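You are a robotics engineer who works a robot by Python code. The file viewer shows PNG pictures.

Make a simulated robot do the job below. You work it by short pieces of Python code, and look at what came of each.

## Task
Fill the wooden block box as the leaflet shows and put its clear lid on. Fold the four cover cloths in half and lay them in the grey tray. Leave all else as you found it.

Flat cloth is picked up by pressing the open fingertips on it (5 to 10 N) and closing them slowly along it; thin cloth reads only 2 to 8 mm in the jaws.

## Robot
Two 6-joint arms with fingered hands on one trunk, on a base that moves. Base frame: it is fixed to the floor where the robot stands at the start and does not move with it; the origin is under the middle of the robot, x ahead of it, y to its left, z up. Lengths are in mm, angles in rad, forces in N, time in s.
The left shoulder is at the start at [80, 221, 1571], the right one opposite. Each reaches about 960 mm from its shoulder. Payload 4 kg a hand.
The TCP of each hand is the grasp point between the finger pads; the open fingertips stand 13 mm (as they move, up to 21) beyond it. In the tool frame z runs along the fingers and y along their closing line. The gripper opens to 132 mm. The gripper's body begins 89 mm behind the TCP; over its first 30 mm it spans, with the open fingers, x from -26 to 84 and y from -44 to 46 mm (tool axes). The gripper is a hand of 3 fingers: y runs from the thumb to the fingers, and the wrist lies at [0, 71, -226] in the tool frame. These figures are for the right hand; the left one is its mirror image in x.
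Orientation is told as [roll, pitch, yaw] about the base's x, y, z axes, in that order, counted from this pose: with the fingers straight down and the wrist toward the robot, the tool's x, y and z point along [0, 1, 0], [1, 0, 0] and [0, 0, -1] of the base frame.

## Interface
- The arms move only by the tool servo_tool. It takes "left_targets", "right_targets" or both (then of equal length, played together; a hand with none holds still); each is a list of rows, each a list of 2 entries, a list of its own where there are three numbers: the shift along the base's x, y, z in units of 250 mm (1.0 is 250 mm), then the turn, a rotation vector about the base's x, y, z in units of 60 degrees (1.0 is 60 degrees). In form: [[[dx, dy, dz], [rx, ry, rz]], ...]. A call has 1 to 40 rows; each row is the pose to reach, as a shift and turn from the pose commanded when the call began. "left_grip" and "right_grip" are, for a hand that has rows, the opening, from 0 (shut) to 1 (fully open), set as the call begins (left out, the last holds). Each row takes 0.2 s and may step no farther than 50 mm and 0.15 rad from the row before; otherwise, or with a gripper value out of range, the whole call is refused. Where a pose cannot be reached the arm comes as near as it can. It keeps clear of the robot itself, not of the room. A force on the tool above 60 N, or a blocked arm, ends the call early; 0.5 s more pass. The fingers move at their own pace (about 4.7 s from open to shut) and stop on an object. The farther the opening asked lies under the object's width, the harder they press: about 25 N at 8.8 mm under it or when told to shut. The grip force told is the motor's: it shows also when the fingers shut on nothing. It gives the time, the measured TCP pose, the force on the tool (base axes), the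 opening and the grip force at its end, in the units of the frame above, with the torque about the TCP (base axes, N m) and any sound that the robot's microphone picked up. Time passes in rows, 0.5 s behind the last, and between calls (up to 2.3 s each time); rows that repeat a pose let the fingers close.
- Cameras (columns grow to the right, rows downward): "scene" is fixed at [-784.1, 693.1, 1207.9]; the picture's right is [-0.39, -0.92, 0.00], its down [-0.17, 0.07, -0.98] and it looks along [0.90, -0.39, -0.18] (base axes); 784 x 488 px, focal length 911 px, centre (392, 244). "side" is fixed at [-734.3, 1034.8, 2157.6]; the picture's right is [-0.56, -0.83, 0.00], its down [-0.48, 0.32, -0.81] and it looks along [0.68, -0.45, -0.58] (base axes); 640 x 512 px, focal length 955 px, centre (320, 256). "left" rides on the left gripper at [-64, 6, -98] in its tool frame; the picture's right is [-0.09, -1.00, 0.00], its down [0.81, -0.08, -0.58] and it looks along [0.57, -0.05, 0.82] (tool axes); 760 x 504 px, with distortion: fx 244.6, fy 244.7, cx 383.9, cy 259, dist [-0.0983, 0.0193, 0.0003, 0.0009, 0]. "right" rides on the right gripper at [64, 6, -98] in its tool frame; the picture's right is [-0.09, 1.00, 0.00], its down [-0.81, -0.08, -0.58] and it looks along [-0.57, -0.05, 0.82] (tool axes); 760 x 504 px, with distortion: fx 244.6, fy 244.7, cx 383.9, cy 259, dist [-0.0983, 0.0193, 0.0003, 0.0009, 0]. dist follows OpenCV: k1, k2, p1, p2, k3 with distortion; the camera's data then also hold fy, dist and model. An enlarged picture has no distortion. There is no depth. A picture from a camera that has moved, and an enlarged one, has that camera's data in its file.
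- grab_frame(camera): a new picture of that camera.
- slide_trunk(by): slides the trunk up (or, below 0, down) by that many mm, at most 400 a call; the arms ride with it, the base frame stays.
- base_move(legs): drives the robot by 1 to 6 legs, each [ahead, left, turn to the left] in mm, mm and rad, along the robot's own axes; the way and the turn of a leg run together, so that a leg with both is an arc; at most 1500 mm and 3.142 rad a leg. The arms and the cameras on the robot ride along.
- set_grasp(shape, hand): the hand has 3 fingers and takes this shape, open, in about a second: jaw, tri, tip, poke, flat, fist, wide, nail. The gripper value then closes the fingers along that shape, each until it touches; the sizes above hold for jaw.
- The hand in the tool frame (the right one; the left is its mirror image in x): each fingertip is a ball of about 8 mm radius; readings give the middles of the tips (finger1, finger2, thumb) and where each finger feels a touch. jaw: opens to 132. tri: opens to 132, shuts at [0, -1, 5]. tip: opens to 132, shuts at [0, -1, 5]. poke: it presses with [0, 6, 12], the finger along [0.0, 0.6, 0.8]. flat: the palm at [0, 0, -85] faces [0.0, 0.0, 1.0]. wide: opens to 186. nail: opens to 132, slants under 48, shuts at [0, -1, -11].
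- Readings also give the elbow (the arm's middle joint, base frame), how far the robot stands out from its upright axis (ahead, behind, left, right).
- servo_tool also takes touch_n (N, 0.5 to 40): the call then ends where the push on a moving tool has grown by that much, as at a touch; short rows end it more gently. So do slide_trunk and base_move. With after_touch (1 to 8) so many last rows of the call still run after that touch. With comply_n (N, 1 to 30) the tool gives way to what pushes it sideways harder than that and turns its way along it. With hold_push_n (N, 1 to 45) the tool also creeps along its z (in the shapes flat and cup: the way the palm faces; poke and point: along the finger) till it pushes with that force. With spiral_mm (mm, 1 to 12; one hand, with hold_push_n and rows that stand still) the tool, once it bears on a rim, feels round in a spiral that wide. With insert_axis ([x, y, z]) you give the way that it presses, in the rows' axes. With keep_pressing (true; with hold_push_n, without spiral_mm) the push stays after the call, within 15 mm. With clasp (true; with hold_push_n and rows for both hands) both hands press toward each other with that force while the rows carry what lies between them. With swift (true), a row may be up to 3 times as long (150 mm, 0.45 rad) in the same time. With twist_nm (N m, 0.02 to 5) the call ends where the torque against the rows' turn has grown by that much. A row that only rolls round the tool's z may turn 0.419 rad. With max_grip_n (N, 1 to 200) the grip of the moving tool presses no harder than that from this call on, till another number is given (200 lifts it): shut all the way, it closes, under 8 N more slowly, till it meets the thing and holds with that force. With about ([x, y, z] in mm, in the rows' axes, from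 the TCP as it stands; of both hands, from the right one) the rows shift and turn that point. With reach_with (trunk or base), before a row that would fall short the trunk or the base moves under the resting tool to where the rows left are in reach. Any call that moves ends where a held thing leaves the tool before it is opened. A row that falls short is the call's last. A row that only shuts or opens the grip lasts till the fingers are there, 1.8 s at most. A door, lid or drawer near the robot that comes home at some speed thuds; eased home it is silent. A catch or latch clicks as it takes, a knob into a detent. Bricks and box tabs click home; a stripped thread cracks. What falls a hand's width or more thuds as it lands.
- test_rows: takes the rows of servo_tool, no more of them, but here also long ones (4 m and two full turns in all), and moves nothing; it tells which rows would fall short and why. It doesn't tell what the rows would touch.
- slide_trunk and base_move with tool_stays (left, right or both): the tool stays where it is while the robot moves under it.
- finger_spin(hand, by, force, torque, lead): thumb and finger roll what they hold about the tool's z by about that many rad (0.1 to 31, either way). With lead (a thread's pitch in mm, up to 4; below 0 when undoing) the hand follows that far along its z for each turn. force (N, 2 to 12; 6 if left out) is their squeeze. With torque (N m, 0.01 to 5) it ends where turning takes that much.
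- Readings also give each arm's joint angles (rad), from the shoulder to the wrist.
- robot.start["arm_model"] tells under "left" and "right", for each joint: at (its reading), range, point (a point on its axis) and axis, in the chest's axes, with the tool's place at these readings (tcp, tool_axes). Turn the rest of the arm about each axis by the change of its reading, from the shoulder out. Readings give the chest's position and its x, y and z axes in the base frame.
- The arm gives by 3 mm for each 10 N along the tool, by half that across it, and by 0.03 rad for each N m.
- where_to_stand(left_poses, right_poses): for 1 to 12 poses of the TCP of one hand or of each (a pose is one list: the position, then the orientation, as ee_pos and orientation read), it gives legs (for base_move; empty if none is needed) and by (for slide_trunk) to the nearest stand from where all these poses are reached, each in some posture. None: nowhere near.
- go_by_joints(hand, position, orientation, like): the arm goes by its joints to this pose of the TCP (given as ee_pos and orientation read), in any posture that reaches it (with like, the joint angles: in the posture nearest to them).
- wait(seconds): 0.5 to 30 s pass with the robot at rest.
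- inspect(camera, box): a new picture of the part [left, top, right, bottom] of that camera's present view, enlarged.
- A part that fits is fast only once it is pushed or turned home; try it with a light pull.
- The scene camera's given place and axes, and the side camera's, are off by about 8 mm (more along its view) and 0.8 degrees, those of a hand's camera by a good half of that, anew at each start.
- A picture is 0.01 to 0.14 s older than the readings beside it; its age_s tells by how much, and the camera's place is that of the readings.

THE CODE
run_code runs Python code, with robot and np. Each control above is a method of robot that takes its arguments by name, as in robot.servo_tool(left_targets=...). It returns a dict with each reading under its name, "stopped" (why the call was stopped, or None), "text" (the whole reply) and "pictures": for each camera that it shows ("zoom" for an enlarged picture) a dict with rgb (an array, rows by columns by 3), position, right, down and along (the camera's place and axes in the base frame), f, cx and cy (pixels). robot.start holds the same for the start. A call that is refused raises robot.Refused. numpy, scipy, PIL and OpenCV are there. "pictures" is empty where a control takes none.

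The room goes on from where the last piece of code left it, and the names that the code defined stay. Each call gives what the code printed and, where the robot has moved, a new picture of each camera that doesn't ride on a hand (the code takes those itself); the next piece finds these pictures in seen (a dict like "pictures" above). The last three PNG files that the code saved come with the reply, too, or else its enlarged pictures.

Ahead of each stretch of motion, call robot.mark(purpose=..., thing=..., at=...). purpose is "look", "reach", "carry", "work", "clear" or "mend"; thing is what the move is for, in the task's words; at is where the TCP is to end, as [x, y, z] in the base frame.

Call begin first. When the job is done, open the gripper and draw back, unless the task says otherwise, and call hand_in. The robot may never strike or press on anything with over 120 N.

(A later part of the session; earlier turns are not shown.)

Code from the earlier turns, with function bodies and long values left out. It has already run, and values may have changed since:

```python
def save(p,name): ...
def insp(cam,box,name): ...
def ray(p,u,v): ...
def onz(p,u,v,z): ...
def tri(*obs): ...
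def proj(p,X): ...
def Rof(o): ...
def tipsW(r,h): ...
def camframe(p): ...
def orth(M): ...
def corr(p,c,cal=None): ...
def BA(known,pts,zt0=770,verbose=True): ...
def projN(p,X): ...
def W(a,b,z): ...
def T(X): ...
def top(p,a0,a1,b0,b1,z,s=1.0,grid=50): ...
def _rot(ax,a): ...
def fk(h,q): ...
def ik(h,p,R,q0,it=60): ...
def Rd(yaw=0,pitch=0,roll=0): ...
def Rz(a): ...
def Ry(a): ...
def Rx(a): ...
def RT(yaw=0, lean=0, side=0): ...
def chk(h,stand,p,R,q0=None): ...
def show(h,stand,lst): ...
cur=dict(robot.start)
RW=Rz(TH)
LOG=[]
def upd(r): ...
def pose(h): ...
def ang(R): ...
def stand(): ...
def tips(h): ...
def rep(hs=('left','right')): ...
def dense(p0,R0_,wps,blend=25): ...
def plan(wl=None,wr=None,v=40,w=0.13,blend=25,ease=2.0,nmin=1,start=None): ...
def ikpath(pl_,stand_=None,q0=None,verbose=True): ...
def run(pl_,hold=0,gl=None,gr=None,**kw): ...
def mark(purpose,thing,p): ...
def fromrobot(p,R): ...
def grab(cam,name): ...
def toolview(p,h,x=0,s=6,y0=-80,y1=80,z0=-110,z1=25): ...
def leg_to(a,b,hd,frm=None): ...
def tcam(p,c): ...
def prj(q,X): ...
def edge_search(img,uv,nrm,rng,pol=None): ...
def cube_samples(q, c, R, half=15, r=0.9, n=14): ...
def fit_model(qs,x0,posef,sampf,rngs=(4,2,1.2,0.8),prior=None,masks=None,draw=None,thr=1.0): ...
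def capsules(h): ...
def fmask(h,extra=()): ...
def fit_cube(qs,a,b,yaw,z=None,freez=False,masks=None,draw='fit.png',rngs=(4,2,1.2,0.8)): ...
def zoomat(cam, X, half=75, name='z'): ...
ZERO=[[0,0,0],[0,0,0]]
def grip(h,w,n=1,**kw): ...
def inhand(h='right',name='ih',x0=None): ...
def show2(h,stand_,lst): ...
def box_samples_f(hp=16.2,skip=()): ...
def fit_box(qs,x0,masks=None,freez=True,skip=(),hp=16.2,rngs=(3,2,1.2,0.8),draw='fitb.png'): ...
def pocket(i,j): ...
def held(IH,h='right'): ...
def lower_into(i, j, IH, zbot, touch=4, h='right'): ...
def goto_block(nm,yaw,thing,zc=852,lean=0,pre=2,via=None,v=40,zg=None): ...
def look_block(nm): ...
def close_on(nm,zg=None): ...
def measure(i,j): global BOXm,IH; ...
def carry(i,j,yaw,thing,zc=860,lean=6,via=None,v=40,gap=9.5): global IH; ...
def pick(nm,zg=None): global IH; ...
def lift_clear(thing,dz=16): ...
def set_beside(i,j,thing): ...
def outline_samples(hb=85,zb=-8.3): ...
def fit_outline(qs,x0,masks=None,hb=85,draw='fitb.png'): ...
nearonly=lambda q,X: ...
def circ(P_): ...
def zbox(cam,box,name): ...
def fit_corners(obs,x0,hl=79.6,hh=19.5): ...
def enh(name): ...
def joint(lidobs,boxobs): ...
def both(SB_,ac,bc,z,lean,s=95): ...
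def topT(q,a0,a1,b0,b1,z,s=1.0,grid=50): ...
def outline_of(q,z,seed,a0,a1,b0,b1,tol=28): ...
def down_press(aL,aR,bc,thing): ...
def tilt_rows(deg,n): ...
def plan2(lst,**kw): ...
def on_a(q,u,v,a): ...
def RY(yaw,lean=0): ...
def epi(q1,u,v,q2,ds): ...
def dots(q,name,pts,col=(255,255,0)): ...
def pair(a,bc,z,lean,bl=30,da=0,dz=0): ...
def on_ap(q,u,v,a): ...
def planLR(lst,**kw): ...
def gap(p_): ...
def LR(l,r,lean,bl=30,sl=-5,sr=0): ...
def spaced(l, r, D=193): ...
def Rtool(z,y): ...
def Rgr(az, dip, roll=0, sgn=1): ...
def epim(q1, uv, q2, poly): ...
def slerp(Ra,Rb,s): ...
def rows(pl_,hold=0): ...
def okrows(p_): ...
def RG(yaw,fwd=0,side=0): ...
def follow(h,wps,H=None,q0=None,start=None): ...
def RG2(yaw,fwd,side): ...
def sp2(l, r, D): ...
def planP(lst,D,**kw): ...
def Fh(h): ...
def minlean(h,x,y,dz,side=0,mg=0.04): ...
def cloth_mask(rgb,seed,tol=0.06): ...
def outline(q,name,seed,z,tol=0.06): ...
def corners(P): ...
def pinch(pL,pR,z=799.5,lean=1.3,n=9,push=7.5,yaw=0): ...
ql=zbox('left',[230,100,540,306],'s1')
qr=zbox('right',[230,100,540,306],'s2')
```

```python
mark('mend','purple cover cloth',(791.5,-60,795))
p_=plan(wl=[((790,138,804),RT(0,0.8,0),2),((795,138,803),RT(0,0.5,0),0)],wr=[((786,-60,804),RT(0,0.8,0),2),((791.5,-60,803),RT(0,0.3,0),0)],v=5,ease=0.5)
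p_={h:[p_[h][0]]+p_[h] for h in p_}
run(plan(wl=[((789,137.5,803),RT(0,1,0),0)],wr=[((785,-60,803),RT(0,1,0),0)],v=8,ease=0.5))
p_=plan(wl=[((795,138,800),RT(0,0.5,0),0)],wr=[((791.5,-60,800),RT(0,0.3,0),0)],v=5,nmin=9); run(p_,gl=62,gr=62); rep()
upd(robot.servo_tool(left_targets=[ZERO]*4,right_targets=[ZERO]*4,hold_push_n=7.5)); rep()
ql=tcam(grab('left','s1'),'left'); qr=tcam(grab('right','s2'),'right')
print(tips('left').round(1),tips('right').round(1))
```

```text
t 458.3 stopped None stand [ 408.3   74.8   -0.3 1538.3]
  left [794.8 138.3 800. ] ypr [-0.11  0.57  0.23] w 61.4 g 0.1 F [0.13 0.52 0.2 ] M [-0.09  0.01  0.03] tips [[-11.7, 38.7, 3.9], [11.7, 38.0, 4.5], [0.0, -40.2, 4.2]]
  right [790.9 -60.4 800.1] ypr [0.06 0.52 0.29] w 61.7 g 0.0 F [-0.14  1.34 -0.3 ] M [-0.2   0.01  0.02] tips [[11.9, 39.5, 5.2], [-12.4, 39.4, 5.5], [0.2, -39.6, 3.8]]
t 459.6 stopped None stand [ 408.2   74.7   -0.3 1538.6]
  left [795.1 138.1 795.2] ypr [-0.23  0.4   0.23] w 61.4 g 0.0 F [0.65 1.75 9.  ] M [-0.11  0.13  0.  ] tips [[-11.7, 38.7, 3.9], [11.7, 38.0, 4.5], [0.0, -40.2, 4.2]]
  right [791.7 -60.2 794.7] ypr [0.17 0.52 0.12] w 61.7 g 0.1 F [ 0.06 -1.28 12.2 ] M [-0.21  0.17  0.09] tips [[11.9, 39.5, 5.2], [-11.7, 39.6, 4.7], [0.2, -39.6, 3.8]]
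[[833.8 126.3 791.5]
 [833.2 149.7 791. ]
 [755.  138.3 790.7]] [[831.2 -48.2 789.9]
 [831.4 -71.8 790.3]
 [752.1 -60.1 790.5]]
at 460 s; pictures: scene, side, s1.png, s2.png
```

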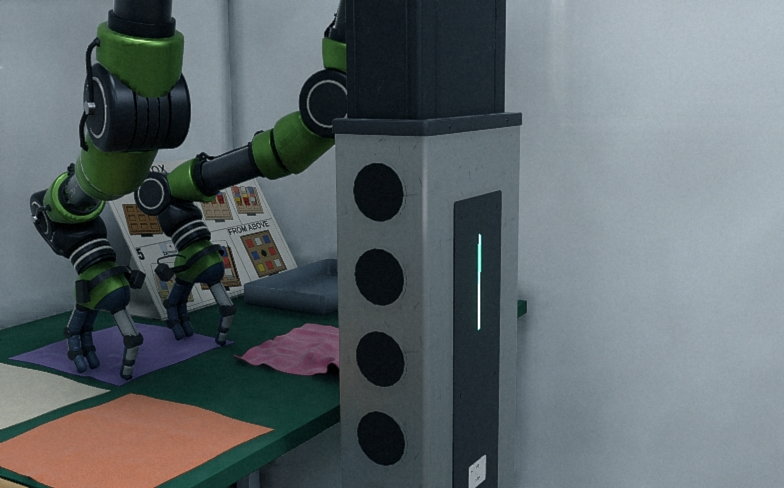

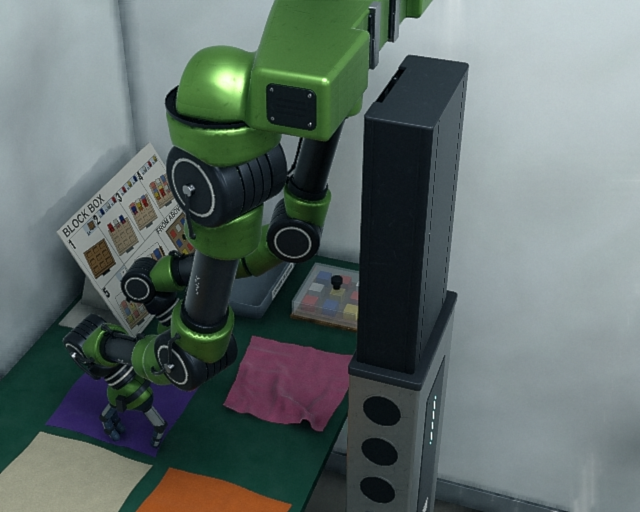

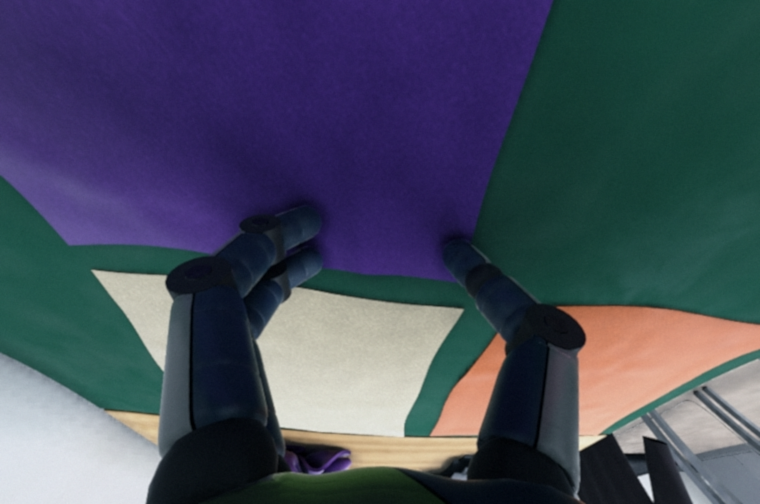

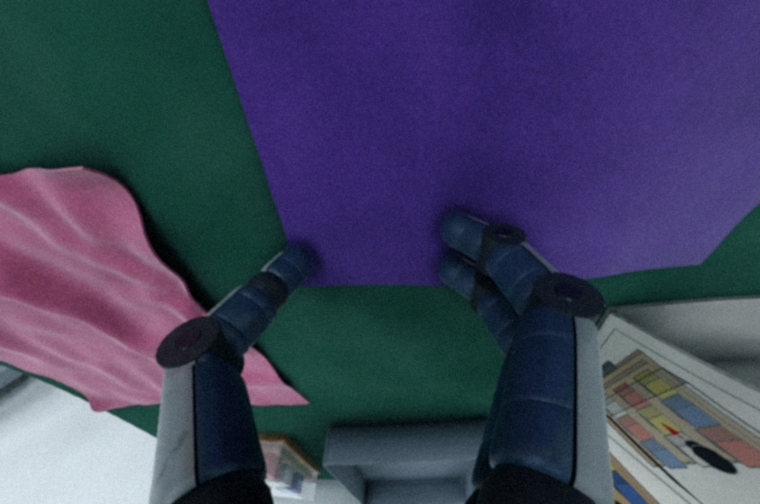

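```python
mark('reach','purple cover cloth',(791.5,-60,795))
upd(robot.servo_tool(left_targets=[ZERO]*5,right_targets=[ZERO]*5,left_grip=0,right_grip=0,hold_push_n=7.5,max_grip_n=25)); rep()
ql=zbox('left',[230,100,540,306],'s1'); qr=zbox('right',[230,100,540,306],'s2')
qc=zbox('scene',[60,290,260,415],'s3')
```

```text
t 464.1 stopped None stand [ 408.3   74.8   -0.3 1538.4]
  left [795.8 137.6 795.2] ypr [-0.11  0.57  0.11] w 6.2 g 25.0 F [ 0.21 -0.9   8.5 ] M [-0.06  0.14  0.02] tips [[-11.5, -5.5, 1.2], [11.5, -6.4, 1.7], [-0.1, -11.8, 0.2]]
  right [793.2 -58.8 795.1] ypr [0.06 0.4  0.11] w 4.9 g 24.7 F [2.14 2.77 8.9 ] M [-0.18  0.02  0.01] tips [[12.4, -3.6, 1.4], [-12.3, -5.1, 2.5], [-0.5, -11.0, 0.0]]
at 464 s; pictures: scene, side, s1.png, s2.png, s3.png
```

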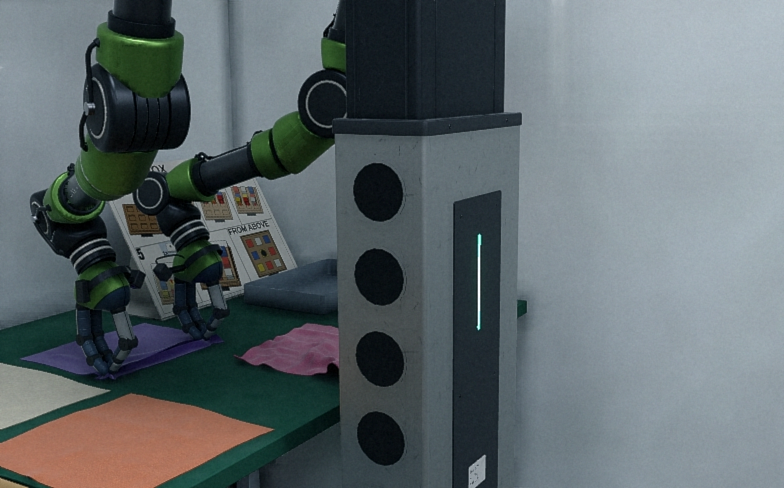

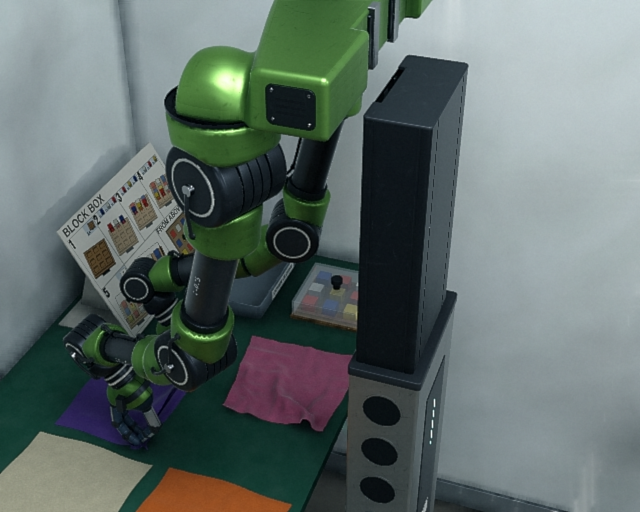

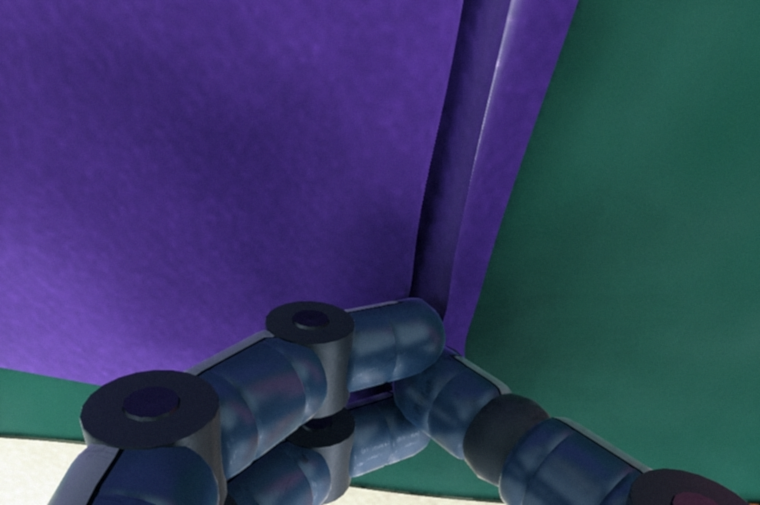

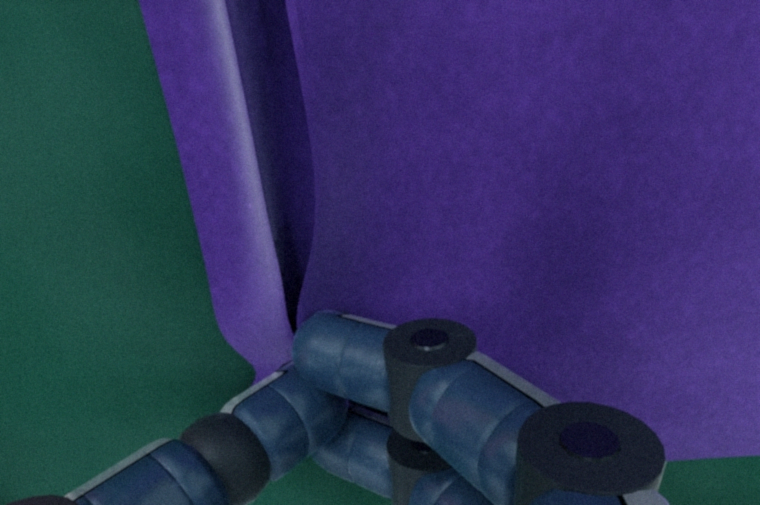

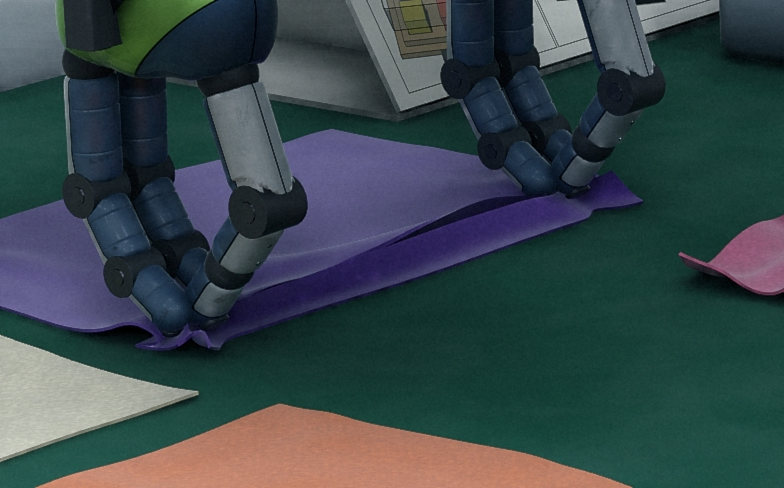

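```python
qc=zbox('scene',[85,355,135,386],'s1'); enh('s1')
qc=zbox('scene',[180,322,230,353],'s2'); enh('s2')
ql=zbox('left',[340,205,460,285],'s3'); enh('s3')
```

```text
at 464 s; pictures: s1.png, s2.png, s3.png
```

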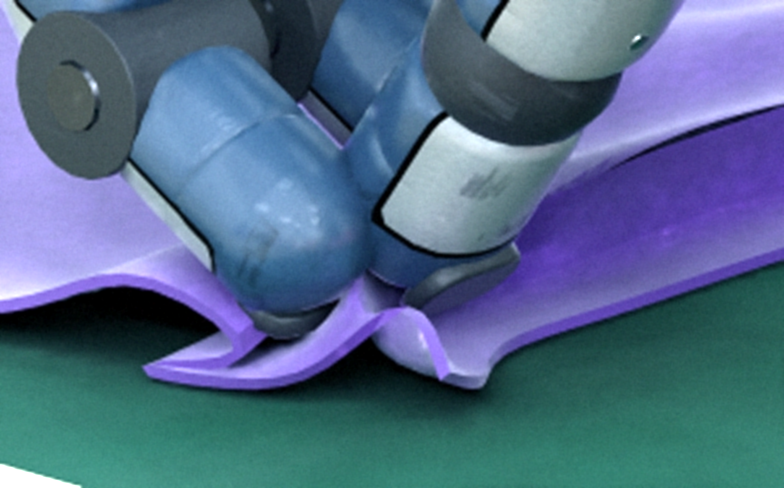

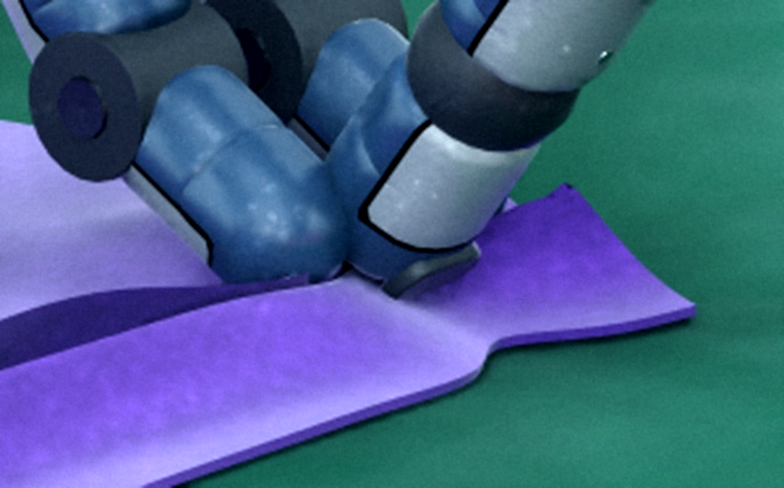

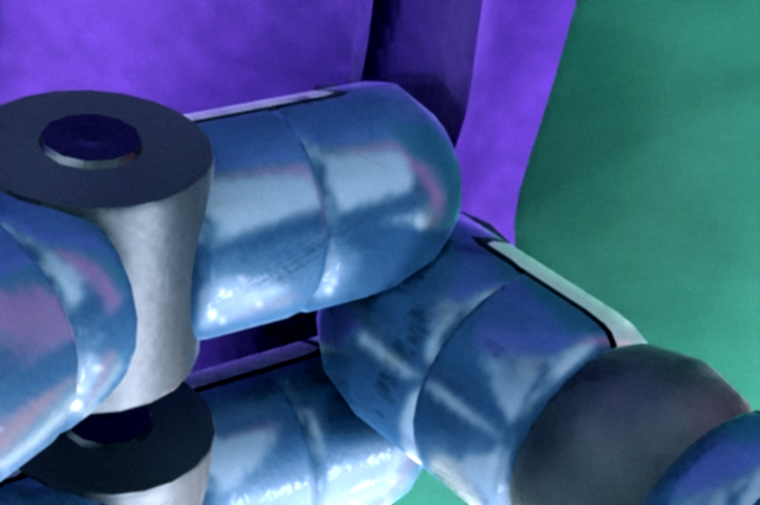

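```python
mark('carry','purple cover cloth',(836,-532,800))
pl,_=pose('left'); pr,_=pose('right')
p_=plan(wl=[((pl[0],pl[1],815),RT(0,3,0),8),((pl[0]+4,pl[1],850),RT(0,10,0),0)],wr=[((pr[0],pr[1],815),RT(0,3,0),8),((pr[0]+4,pr[1],850),RT(0,10,0),0)],v=10,ease=2)
ikpath(p_); okrows(p_); run(p_); rep()
qc=zbox('scene',[40,280,260,417],'s1'); enh('s1')
qc2=zbox('scene',[75,325,145,385],'s2'); enh('s2')
grab('right','s3')
```

```text
left 8 rows; max err 0.0 min marg 0.09 maxdq 0.07 min b of arm 137 end q [-0.43  0.    1.44  0.23 -1.92  0.46] 
right 8 rows; max err 0.0 min marg 0.05 maxdq 0.07 min b of arm -143 end q [-0.26 -0.06  1.51  0.14 -1.96  0.27] 
t 466.1 stopped stopped in row 8 (left hand): the held thing left the tool; the commanded pose is now the measured one stand [ 408.3   74.8   -0.3 1538.3]
  left [799.4 138.  847.1] ypr [-0.08  9.91 -0.13] w 1.4 g 0.0 F [ 0.04  0.22 -0.7 ] M [-0.06  0.02  0.03] tips [[-12.4, -4.2, 2.4], [12.9, -5.7, 2.9], [0.5, -11.6, 2.0]]
  right [795.4 -60.1 846.1] ypr [-0.06  9.63 -0.01] w 3.4 g 24.9 F [ 0.32  1.12 -0.7 ] M [-0.18  0.06 -0.02] tips [[11.9, -5.0, 1.4], [-12.1, -6.2, 2.5], [-0.6, -10.0, -0.7]]
at 466 s; pictures: scene, side, s1.png, s2.png, s3.png
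```

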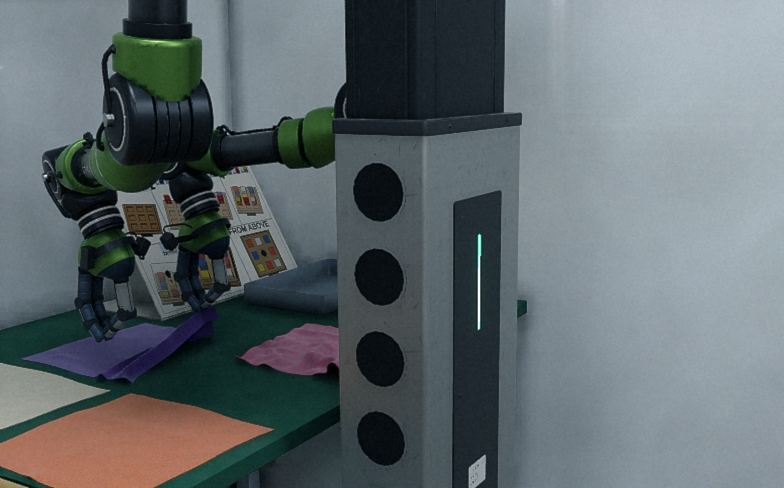

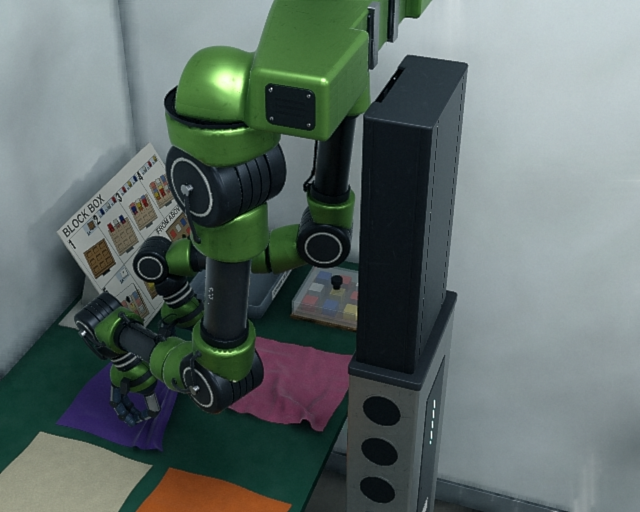

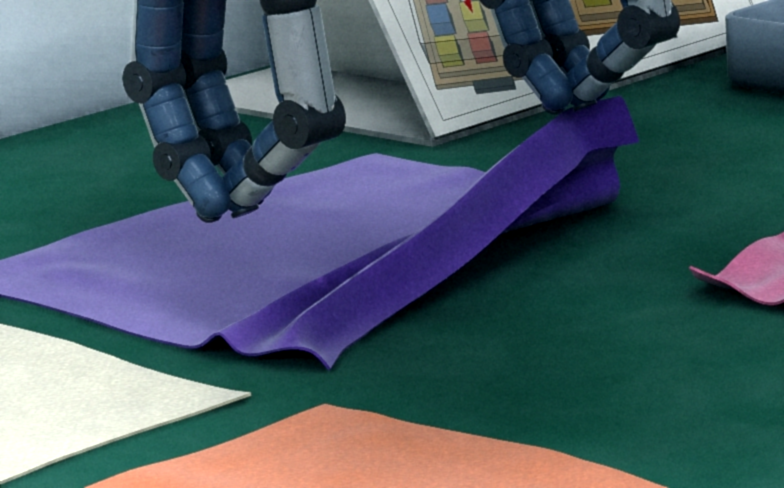

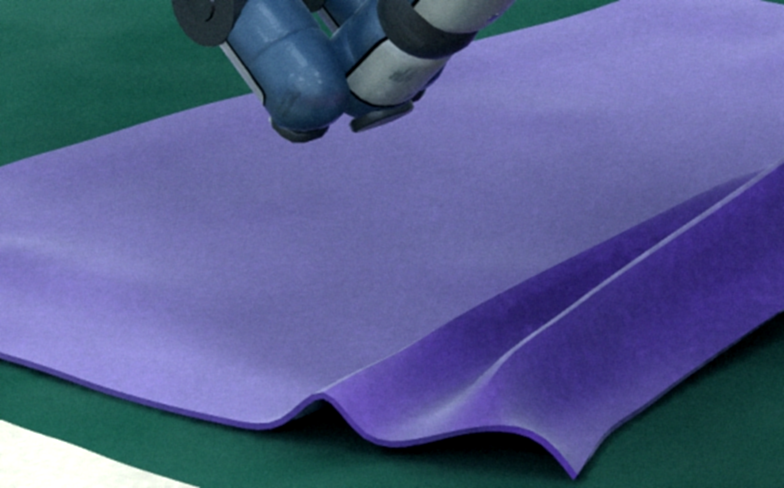

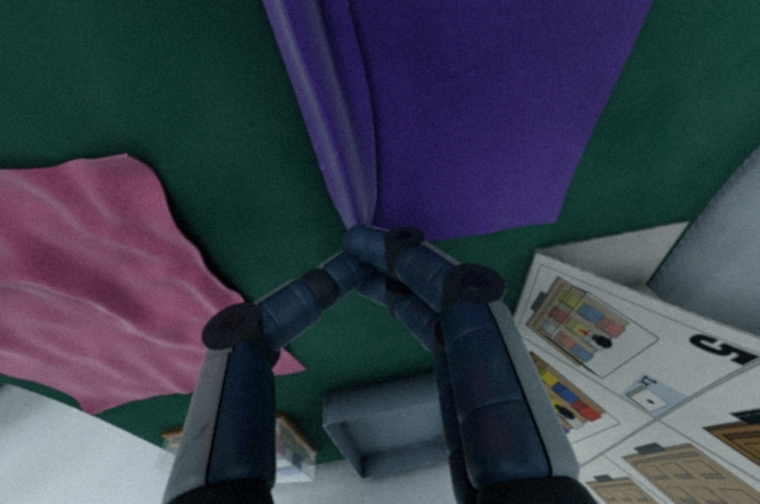

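```python
ql=zbox('left',[300,60,560,260],'s1'); enh('s1')
qc=zbox('scene',[85,335,175,391],'s2'); enh('s2')
qs=zbox('side',[115,405,185,461],'s3'); enh('s3')
```

```text
at 466 s; pictures: s1.png, s2.png, s3.png
```

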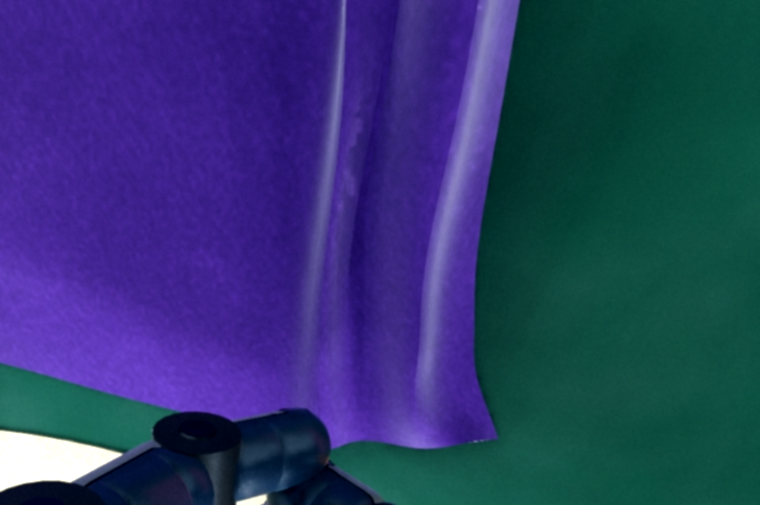

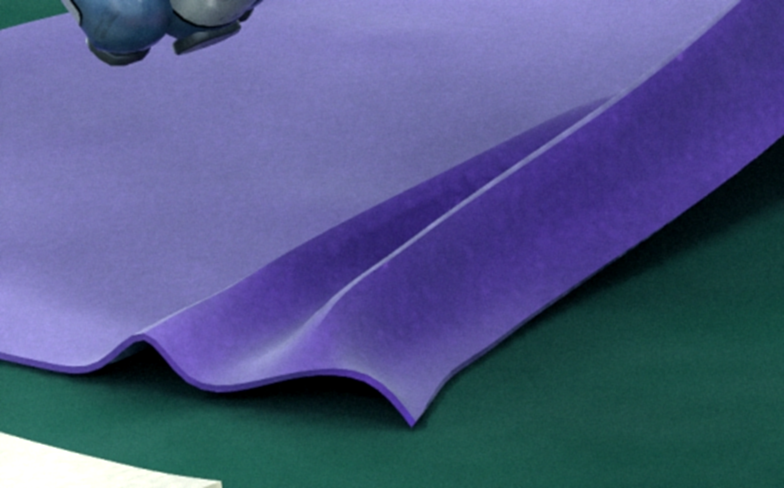

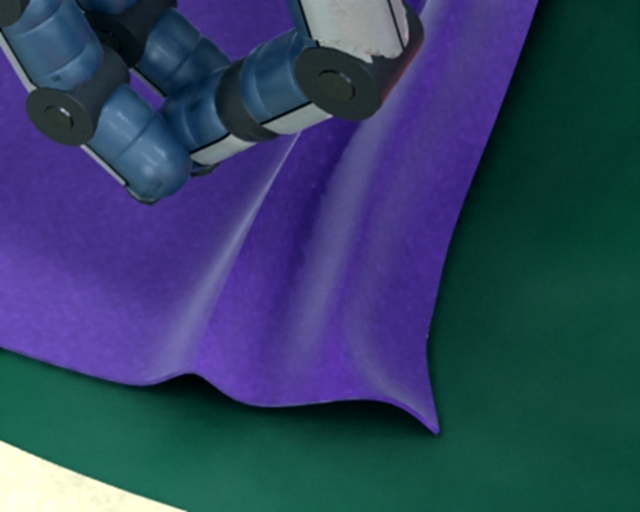

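```python
print('corner',tri((ql,495,438),(qc,413,426),(qs,437,433)))
print('ridge2 end',tri((qc,142,335),(qs,193,373)))
print('trough end',tri((qc,215,390),(qs,265,406)))
print('ridge1 end',tri((qc,345,372),(qs,375,400),(ql,425,447)))
crest=[(300,330),(345,288),(420,235),(520,165),(620,95),(740,5)]
for uv in [(425,380),(428,320),(436,260),(450,190),(465,110),(482,20)]: print('crest',epim(ql,uv,qc,crest))
edge=[(413,426),(440,382),(500,345),(600,278),(700,205),(784,138)]
for uv in [(476,370),(475,300),(483,210),(500,110)]: print('edge',epim(ql,uv,qc,edge))
r2=[(142,335),(220,292),(330,230),(450,168),(600,100)]
for uv in [(305,350),(318,240),(333,120)]: print('r2',epim(ql,uv,qc,r2))
```

```text
corner (array([734.55, 146.58, 782.3 ]), [0.1, 0.2, 0.2])
ridge2 end (array([785.79, 157.04, 792.48]), [0.0, 0.0])
trough end (array([771.13, 154.74, 784.99]), [0.4, 0.4])
ridge1 end (array([751.55, 147.79, 788.37]), [2.1, 3.4, 5.1])
crest (array([763.5, 125.2, 799.5]), 0.1)
crest (array([767.2, 109. , 801.4]), 0.0)
crest (array([769.4,  94.7, 803.6]), 0.1)
crest (array([770.6,  80.2, 806.7]), 0.0)
crest (array([772.1,  66.3, 809.4]), 0.0)
crest (array([773.5,  53.3, 812. ]), 0.1)
edge (array([747.2, 125.9, 783.1]), 0.0)
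edge (array([753.5, 106.7, 782.9]), 0.1)
edge (array([758.7,  85.2, 784.2]), 0.1)
edge (array([761.8,  64.9, 787.3]), 0.0)
r2 (array([797.3, 125.2, 791.1]), 0.1)
r2 (array([797.8,  95.3, 795.4]), 0.0)
r2 (array([798.3,  70.6, 798. ]), 0.1)
at 466 s; pictures: none, as the robot has not moved
```

```python
mark('mend','purple cover cloth',(762,127,797))
p_=plan(wl=[((764,127,828),RT(10,4,0),12),((762,127,797.3),RT(10,0.8,0),0)],v=12)
ikpath(p_); okrows(p_); run(p_,gl=25); rep(('left',)); print(tips('left').round(1))
ql=zbox('left',[300,170,480,290],'s1'); enh('s1')
qc=zbox('scene',[95,345,165,389],'s2'); enh('s2')
```

```text
left 8 rows; max err 0.0 min marg 0.09 maxdq 0.07 min b of arm 131 end q [-0.43  0.06  1.19  0.38 -1.82  0.59] 
t 468.2 stopped None stand [ 408.3   74.8   -0.3 1538.3]
  left [761.5 127.1 797.2] ypr [10.14  1.06 -0.04] w 23.9 g 0.1 F [0.63 0.53 0.4 ] M [-0.09  0.09  0.03] tips [[-12.4, 21.0, 4.9], [11.6, 20.4, 4.0], [-0.1, -22.3, 5.1]]
[[784.5 118.6 792.7]
 [779.6 142.1 793.5]
 [739.7 123.1 791.7]]
at 468 s; pictures: scene, side, s1.png, s2.png
```

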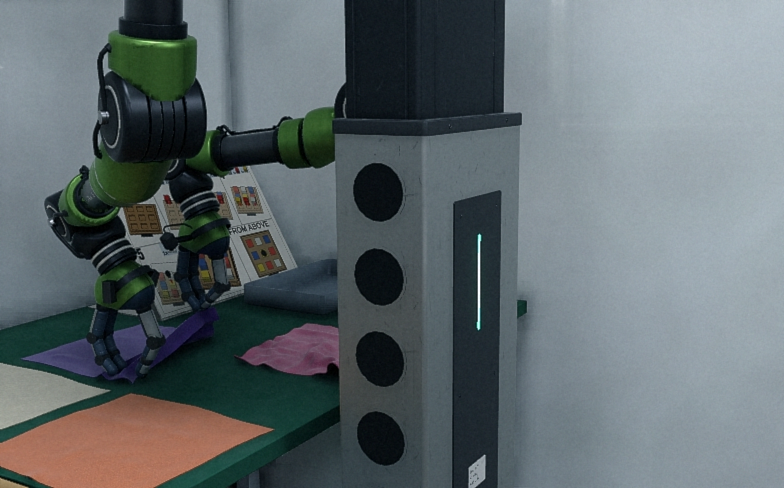

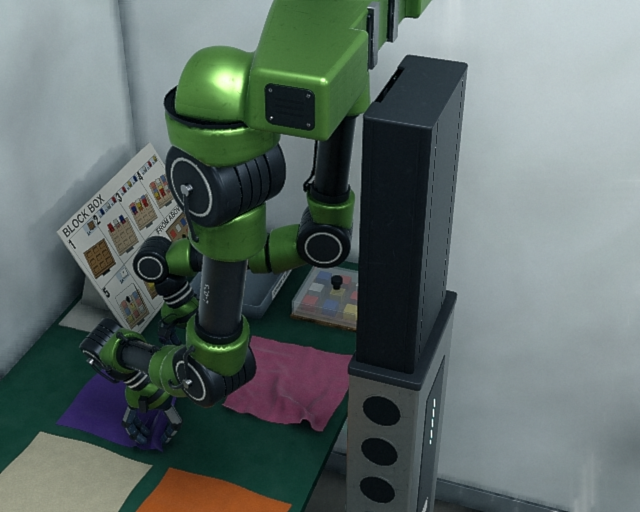

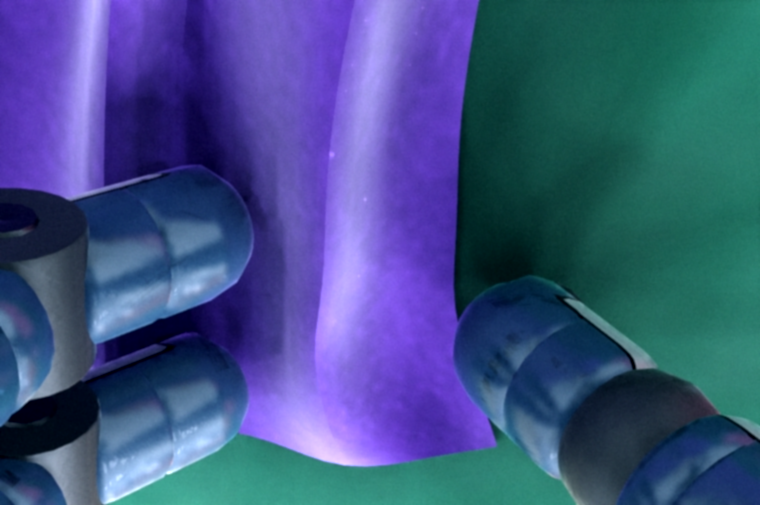

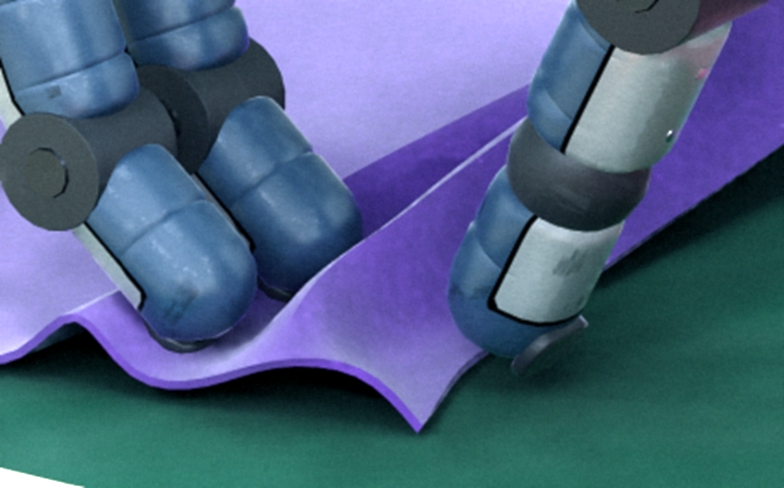

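```python
upd(robot.servo_tool(left_targets=[ZERO]*2,left_grip=0,max_grip_n=20)); rep(('left',))
ql=zbox('left',[300,170,480,290],'s1'); enh('s1')
qc=zbox('scene',[95,345,165,389],'s2'); enh('s2')
qc3=zbox('scene',[178,292,233,326],'s3'); enh('s3')
```

```text
t 470.3 stopped None stand [ 408.3   74.8   -0.3 1538.3]
  left [761.6 126.9 797.2] ypr [10.14  1.06 -0.04] w 0.0 g 19.6 F [0.48 0.15 1.  ] M [-0.09  0.06  0.05] tips [[-11.5, 5.0, 5.4], [12.0, 4.1, 6.0], [-0.5, -6.1, 4.9]]
at 470 s; pictures: scene, side, s1.png, s2.png, s3.png
```

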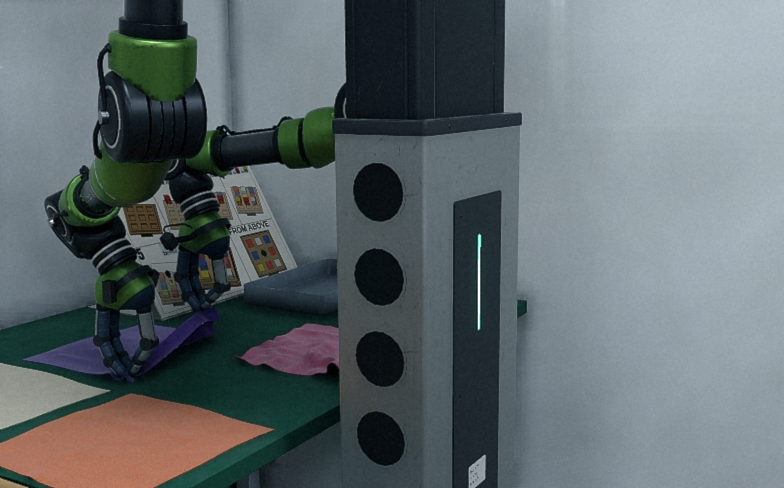

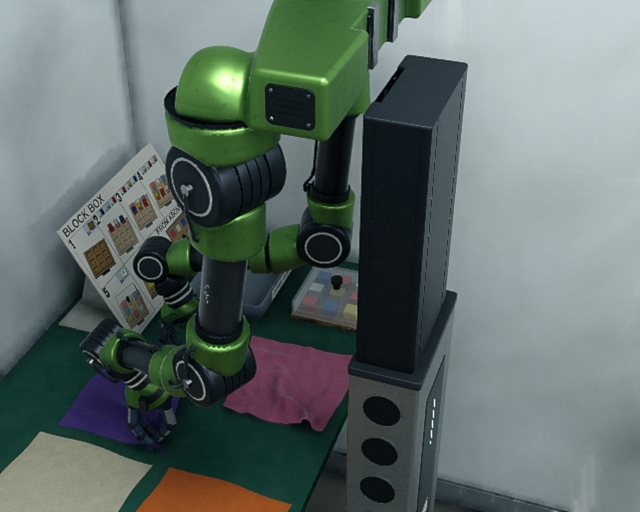

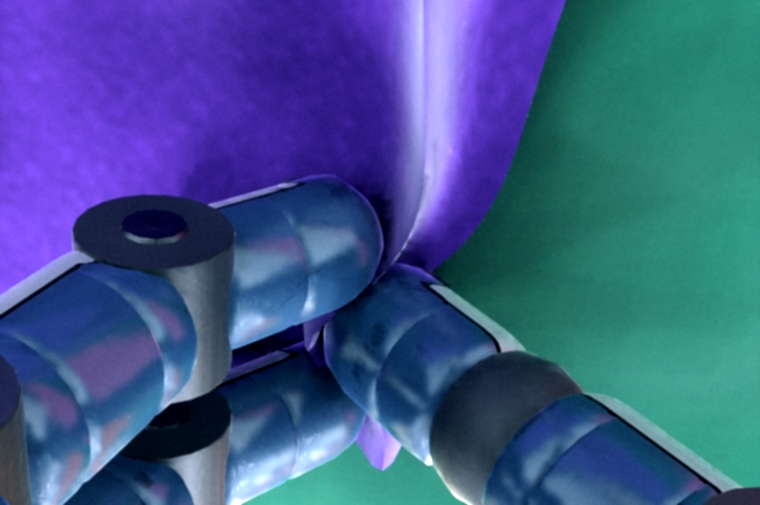

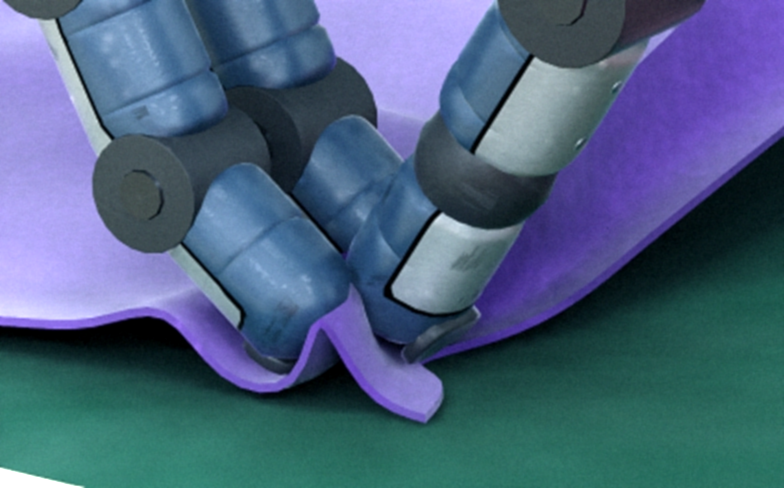

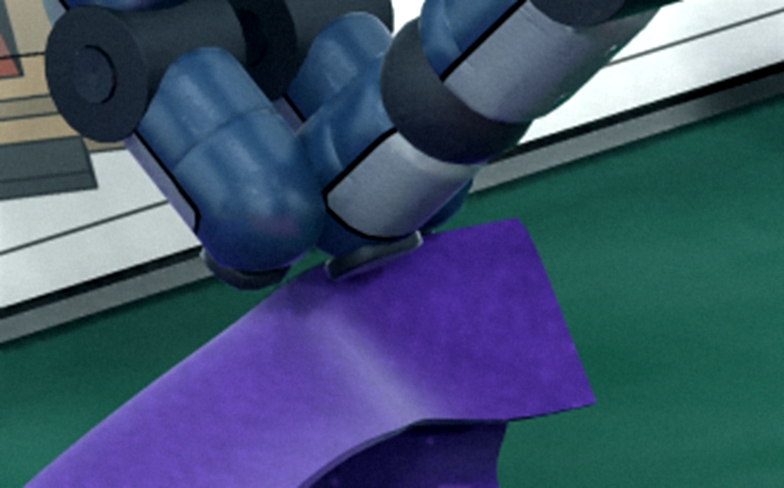

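```python
mark('mend','purple cover cloth',(768,-72,797))
p_=plan(wr=[((770,-68,836),RT(0,6,0),10),((769,-72,814),RT(0,2,0),0)],v=12)
ikpath(p_); okrows(p_); run(p_); rep(('right',))
qr=zbox('right',[260,120,500,280],'s1'); enh('s1')
qc=zbox('scene',[170,310,250,360],'s2'); enh('s2')
```

```text
right 7 rows; max err 0.0 min marg 0.03 maxdq 0.06 min b of arm -144 end q [-0.22 -0.02  1.34  0.14 -1.97  0.22] 
t 472.0 stopped stopped in row 6 (right hand): the held thing left the tool; the commanded pose is now the measured one stand [ 408.3   74.8   -0.3 1538.3]
  right [769.6 -70.6 820.3] ypr [-0.06  2.98 -0.  ] w 0.0 g 0.0 F [0.02 1.22 0.  ] M [-0.19  0.01  0.02] tips [[11.8, 3.4, 5.1], [-12.2, 2.5, 5.0], [0.4, -12.6, 3.4]]
at 472 s; pictures: scene, side, s1.png, s2.png
```

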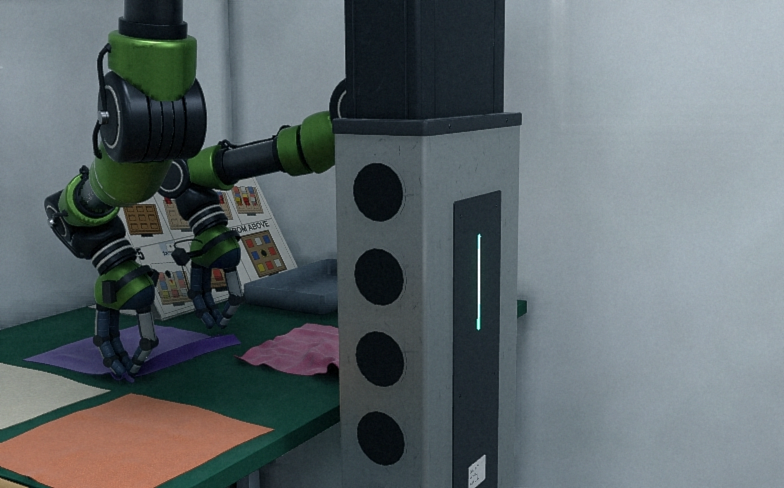

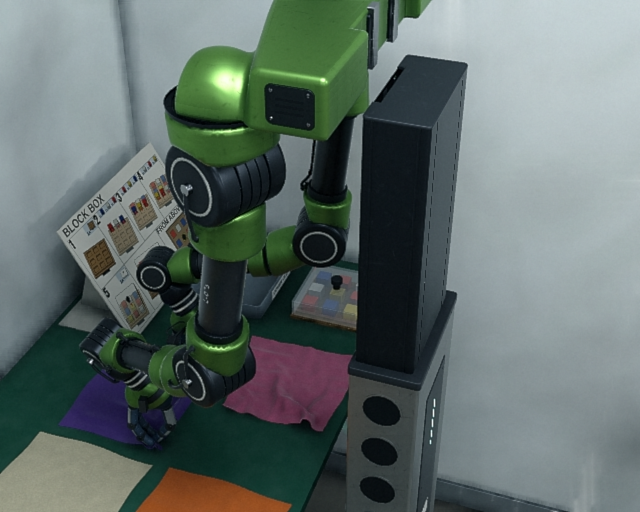

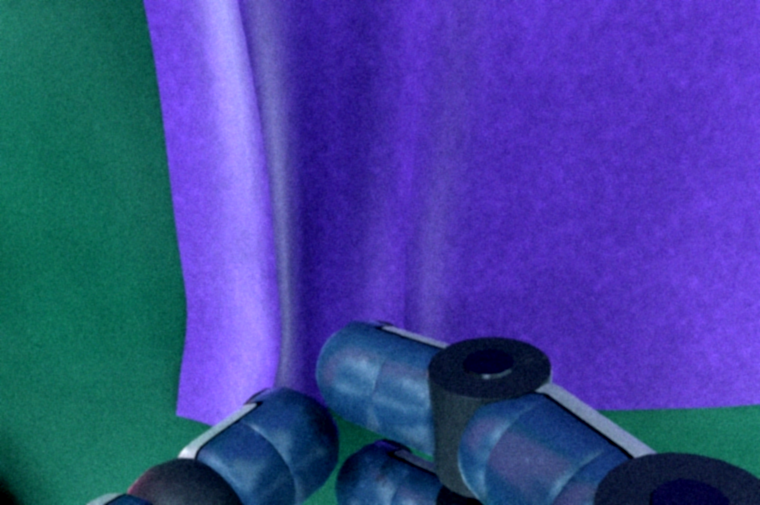

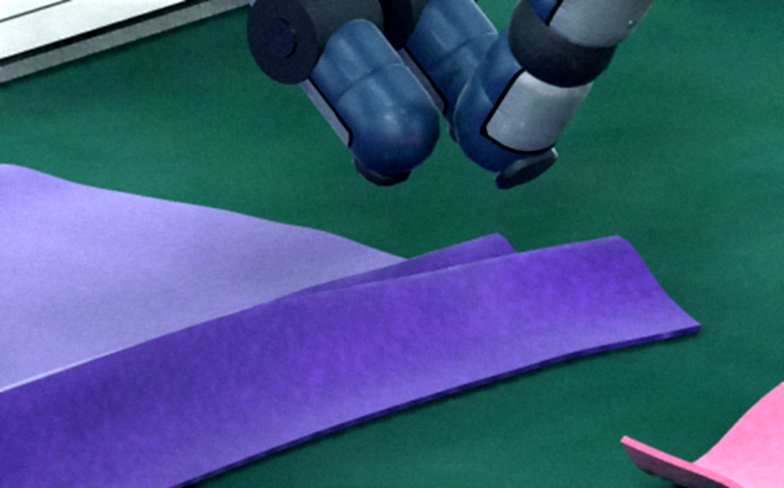

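```python
print('corner',tri((qr,178,414),(qc,698,327)))
crest=[(622,237),(520,252),(400,280),(290,297),(150,345),(0,388)]
for uv in [(280,380),(279,320),(272,220),(258,110),(240,5)]: print('crest',epim(qr,uv,qc,crest))
edge=[(698,327),(590,350),(450,390),(300,437),(180,485)]
for uv in [(184,350),(186,300),(172,180),(150,30)]: print('edge',epim(qr,uv,qc,edge))
r2=[(500,234),(400,262),(290,295)]
for uv in [(405,320),(408,200),(420,80)]: print('r2',epim(qr,uv,qc,r2))
```

```text
corner (array([727.74, -83.  , 783.68]), [0.6, 0.6])
crest (array([752.3, -70.5, 796.4]), 0.0)
crest (array([754.3, -58. , 797. ]), 0.1)
crest (array([756.4, -40.1, 798.1]), 0.1)
crest (array([757.5, -23.6, 800.1]), 0.1)
crest (array([757.8, -10.3, 801. ]), 0.1)
edge (array([732.2, -69. , 783.6]), 0.1)
edge (array([735.3, -58.5, 783.5]), 0.1)
edge (array([738.4, -36.3, 783.8]), 0.1)
edge (array([741. , -13.6, 783.9]), 0.0)
r2 (array([776.3, -62.8, 792.5]), 0.1)
r2 (array([778.5, -40.8, 792.6]), 0.0)
r2 (array([776.6, -27.5, 795. ]), 6.9)
at 472 s; pictures: none, as the robot has not moved
```

```python
mark('mend','purple cover cloth',(752,-62,796.5))
p_=plan(wr=[((753,-62,816),RT(-2,2,0),5),((752,-62,796.3),RT(-3,1,0),0)],v=7,ease=1)
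ikpath(p_); okrows(p_); run(p_,gr=24); rep(('right',)); print(tips('right').round(1))
qr=zbox('right',[290,170,470,290],'s1'); enh('s1')
upd(robot.servo_tool(right_targets=[ZERO]*2,right_grip=0,max_grip_n=20)); rep(('right',))
qr=zbox('right',[290,170,470,290],'s2'); enh('s2')
qc=zbox('scene',[180,320,250,364],'s3'); enh('s3')
```

```text
right 7 rows; max err 0.0 min marg 0.03 maxdq 0.03 min b of arm -142 end q [-0.24 -0.03  1.29  0.2  -1.92  0.3 ] 
t 473.9 stopped None stand [ 408.3   74.8   -0.3 1538.3]
  right [751.8 -61.7 796.9] ypr [-2.92  1.21  0.11] w 24.2 g 0.0 F [-0.04  1.14  0.5 ] M [-0.18 -0.01  0.03] tips [[12.3, 19.6, 4.2], [-12.0, 20.9, 5.0], [0.0, -21.0, 3.8]]
[[772.1 -50.4 793.1]
 [772.1 -74.8 792.3]
 [730.9 -60.6 792.7]]
t 475.9 stopped None stand [ 408.3   74.8   -0.3 1538.3]
  right [751.6 -61.7 796.8] ypr [-2.92  1.21  0.11] w 0.0 g 19.1 F [-0.36  1.37  0.3 ] M [-0.21 -0.03  0.04] tips [[11.7, 5.4, 5.6], [-12.3, 5.1, 6.7], [-0.3, -5.2, 6.0]]
at 476 s; pictures: scene, side, s1.png, s2.png, s3.png
```

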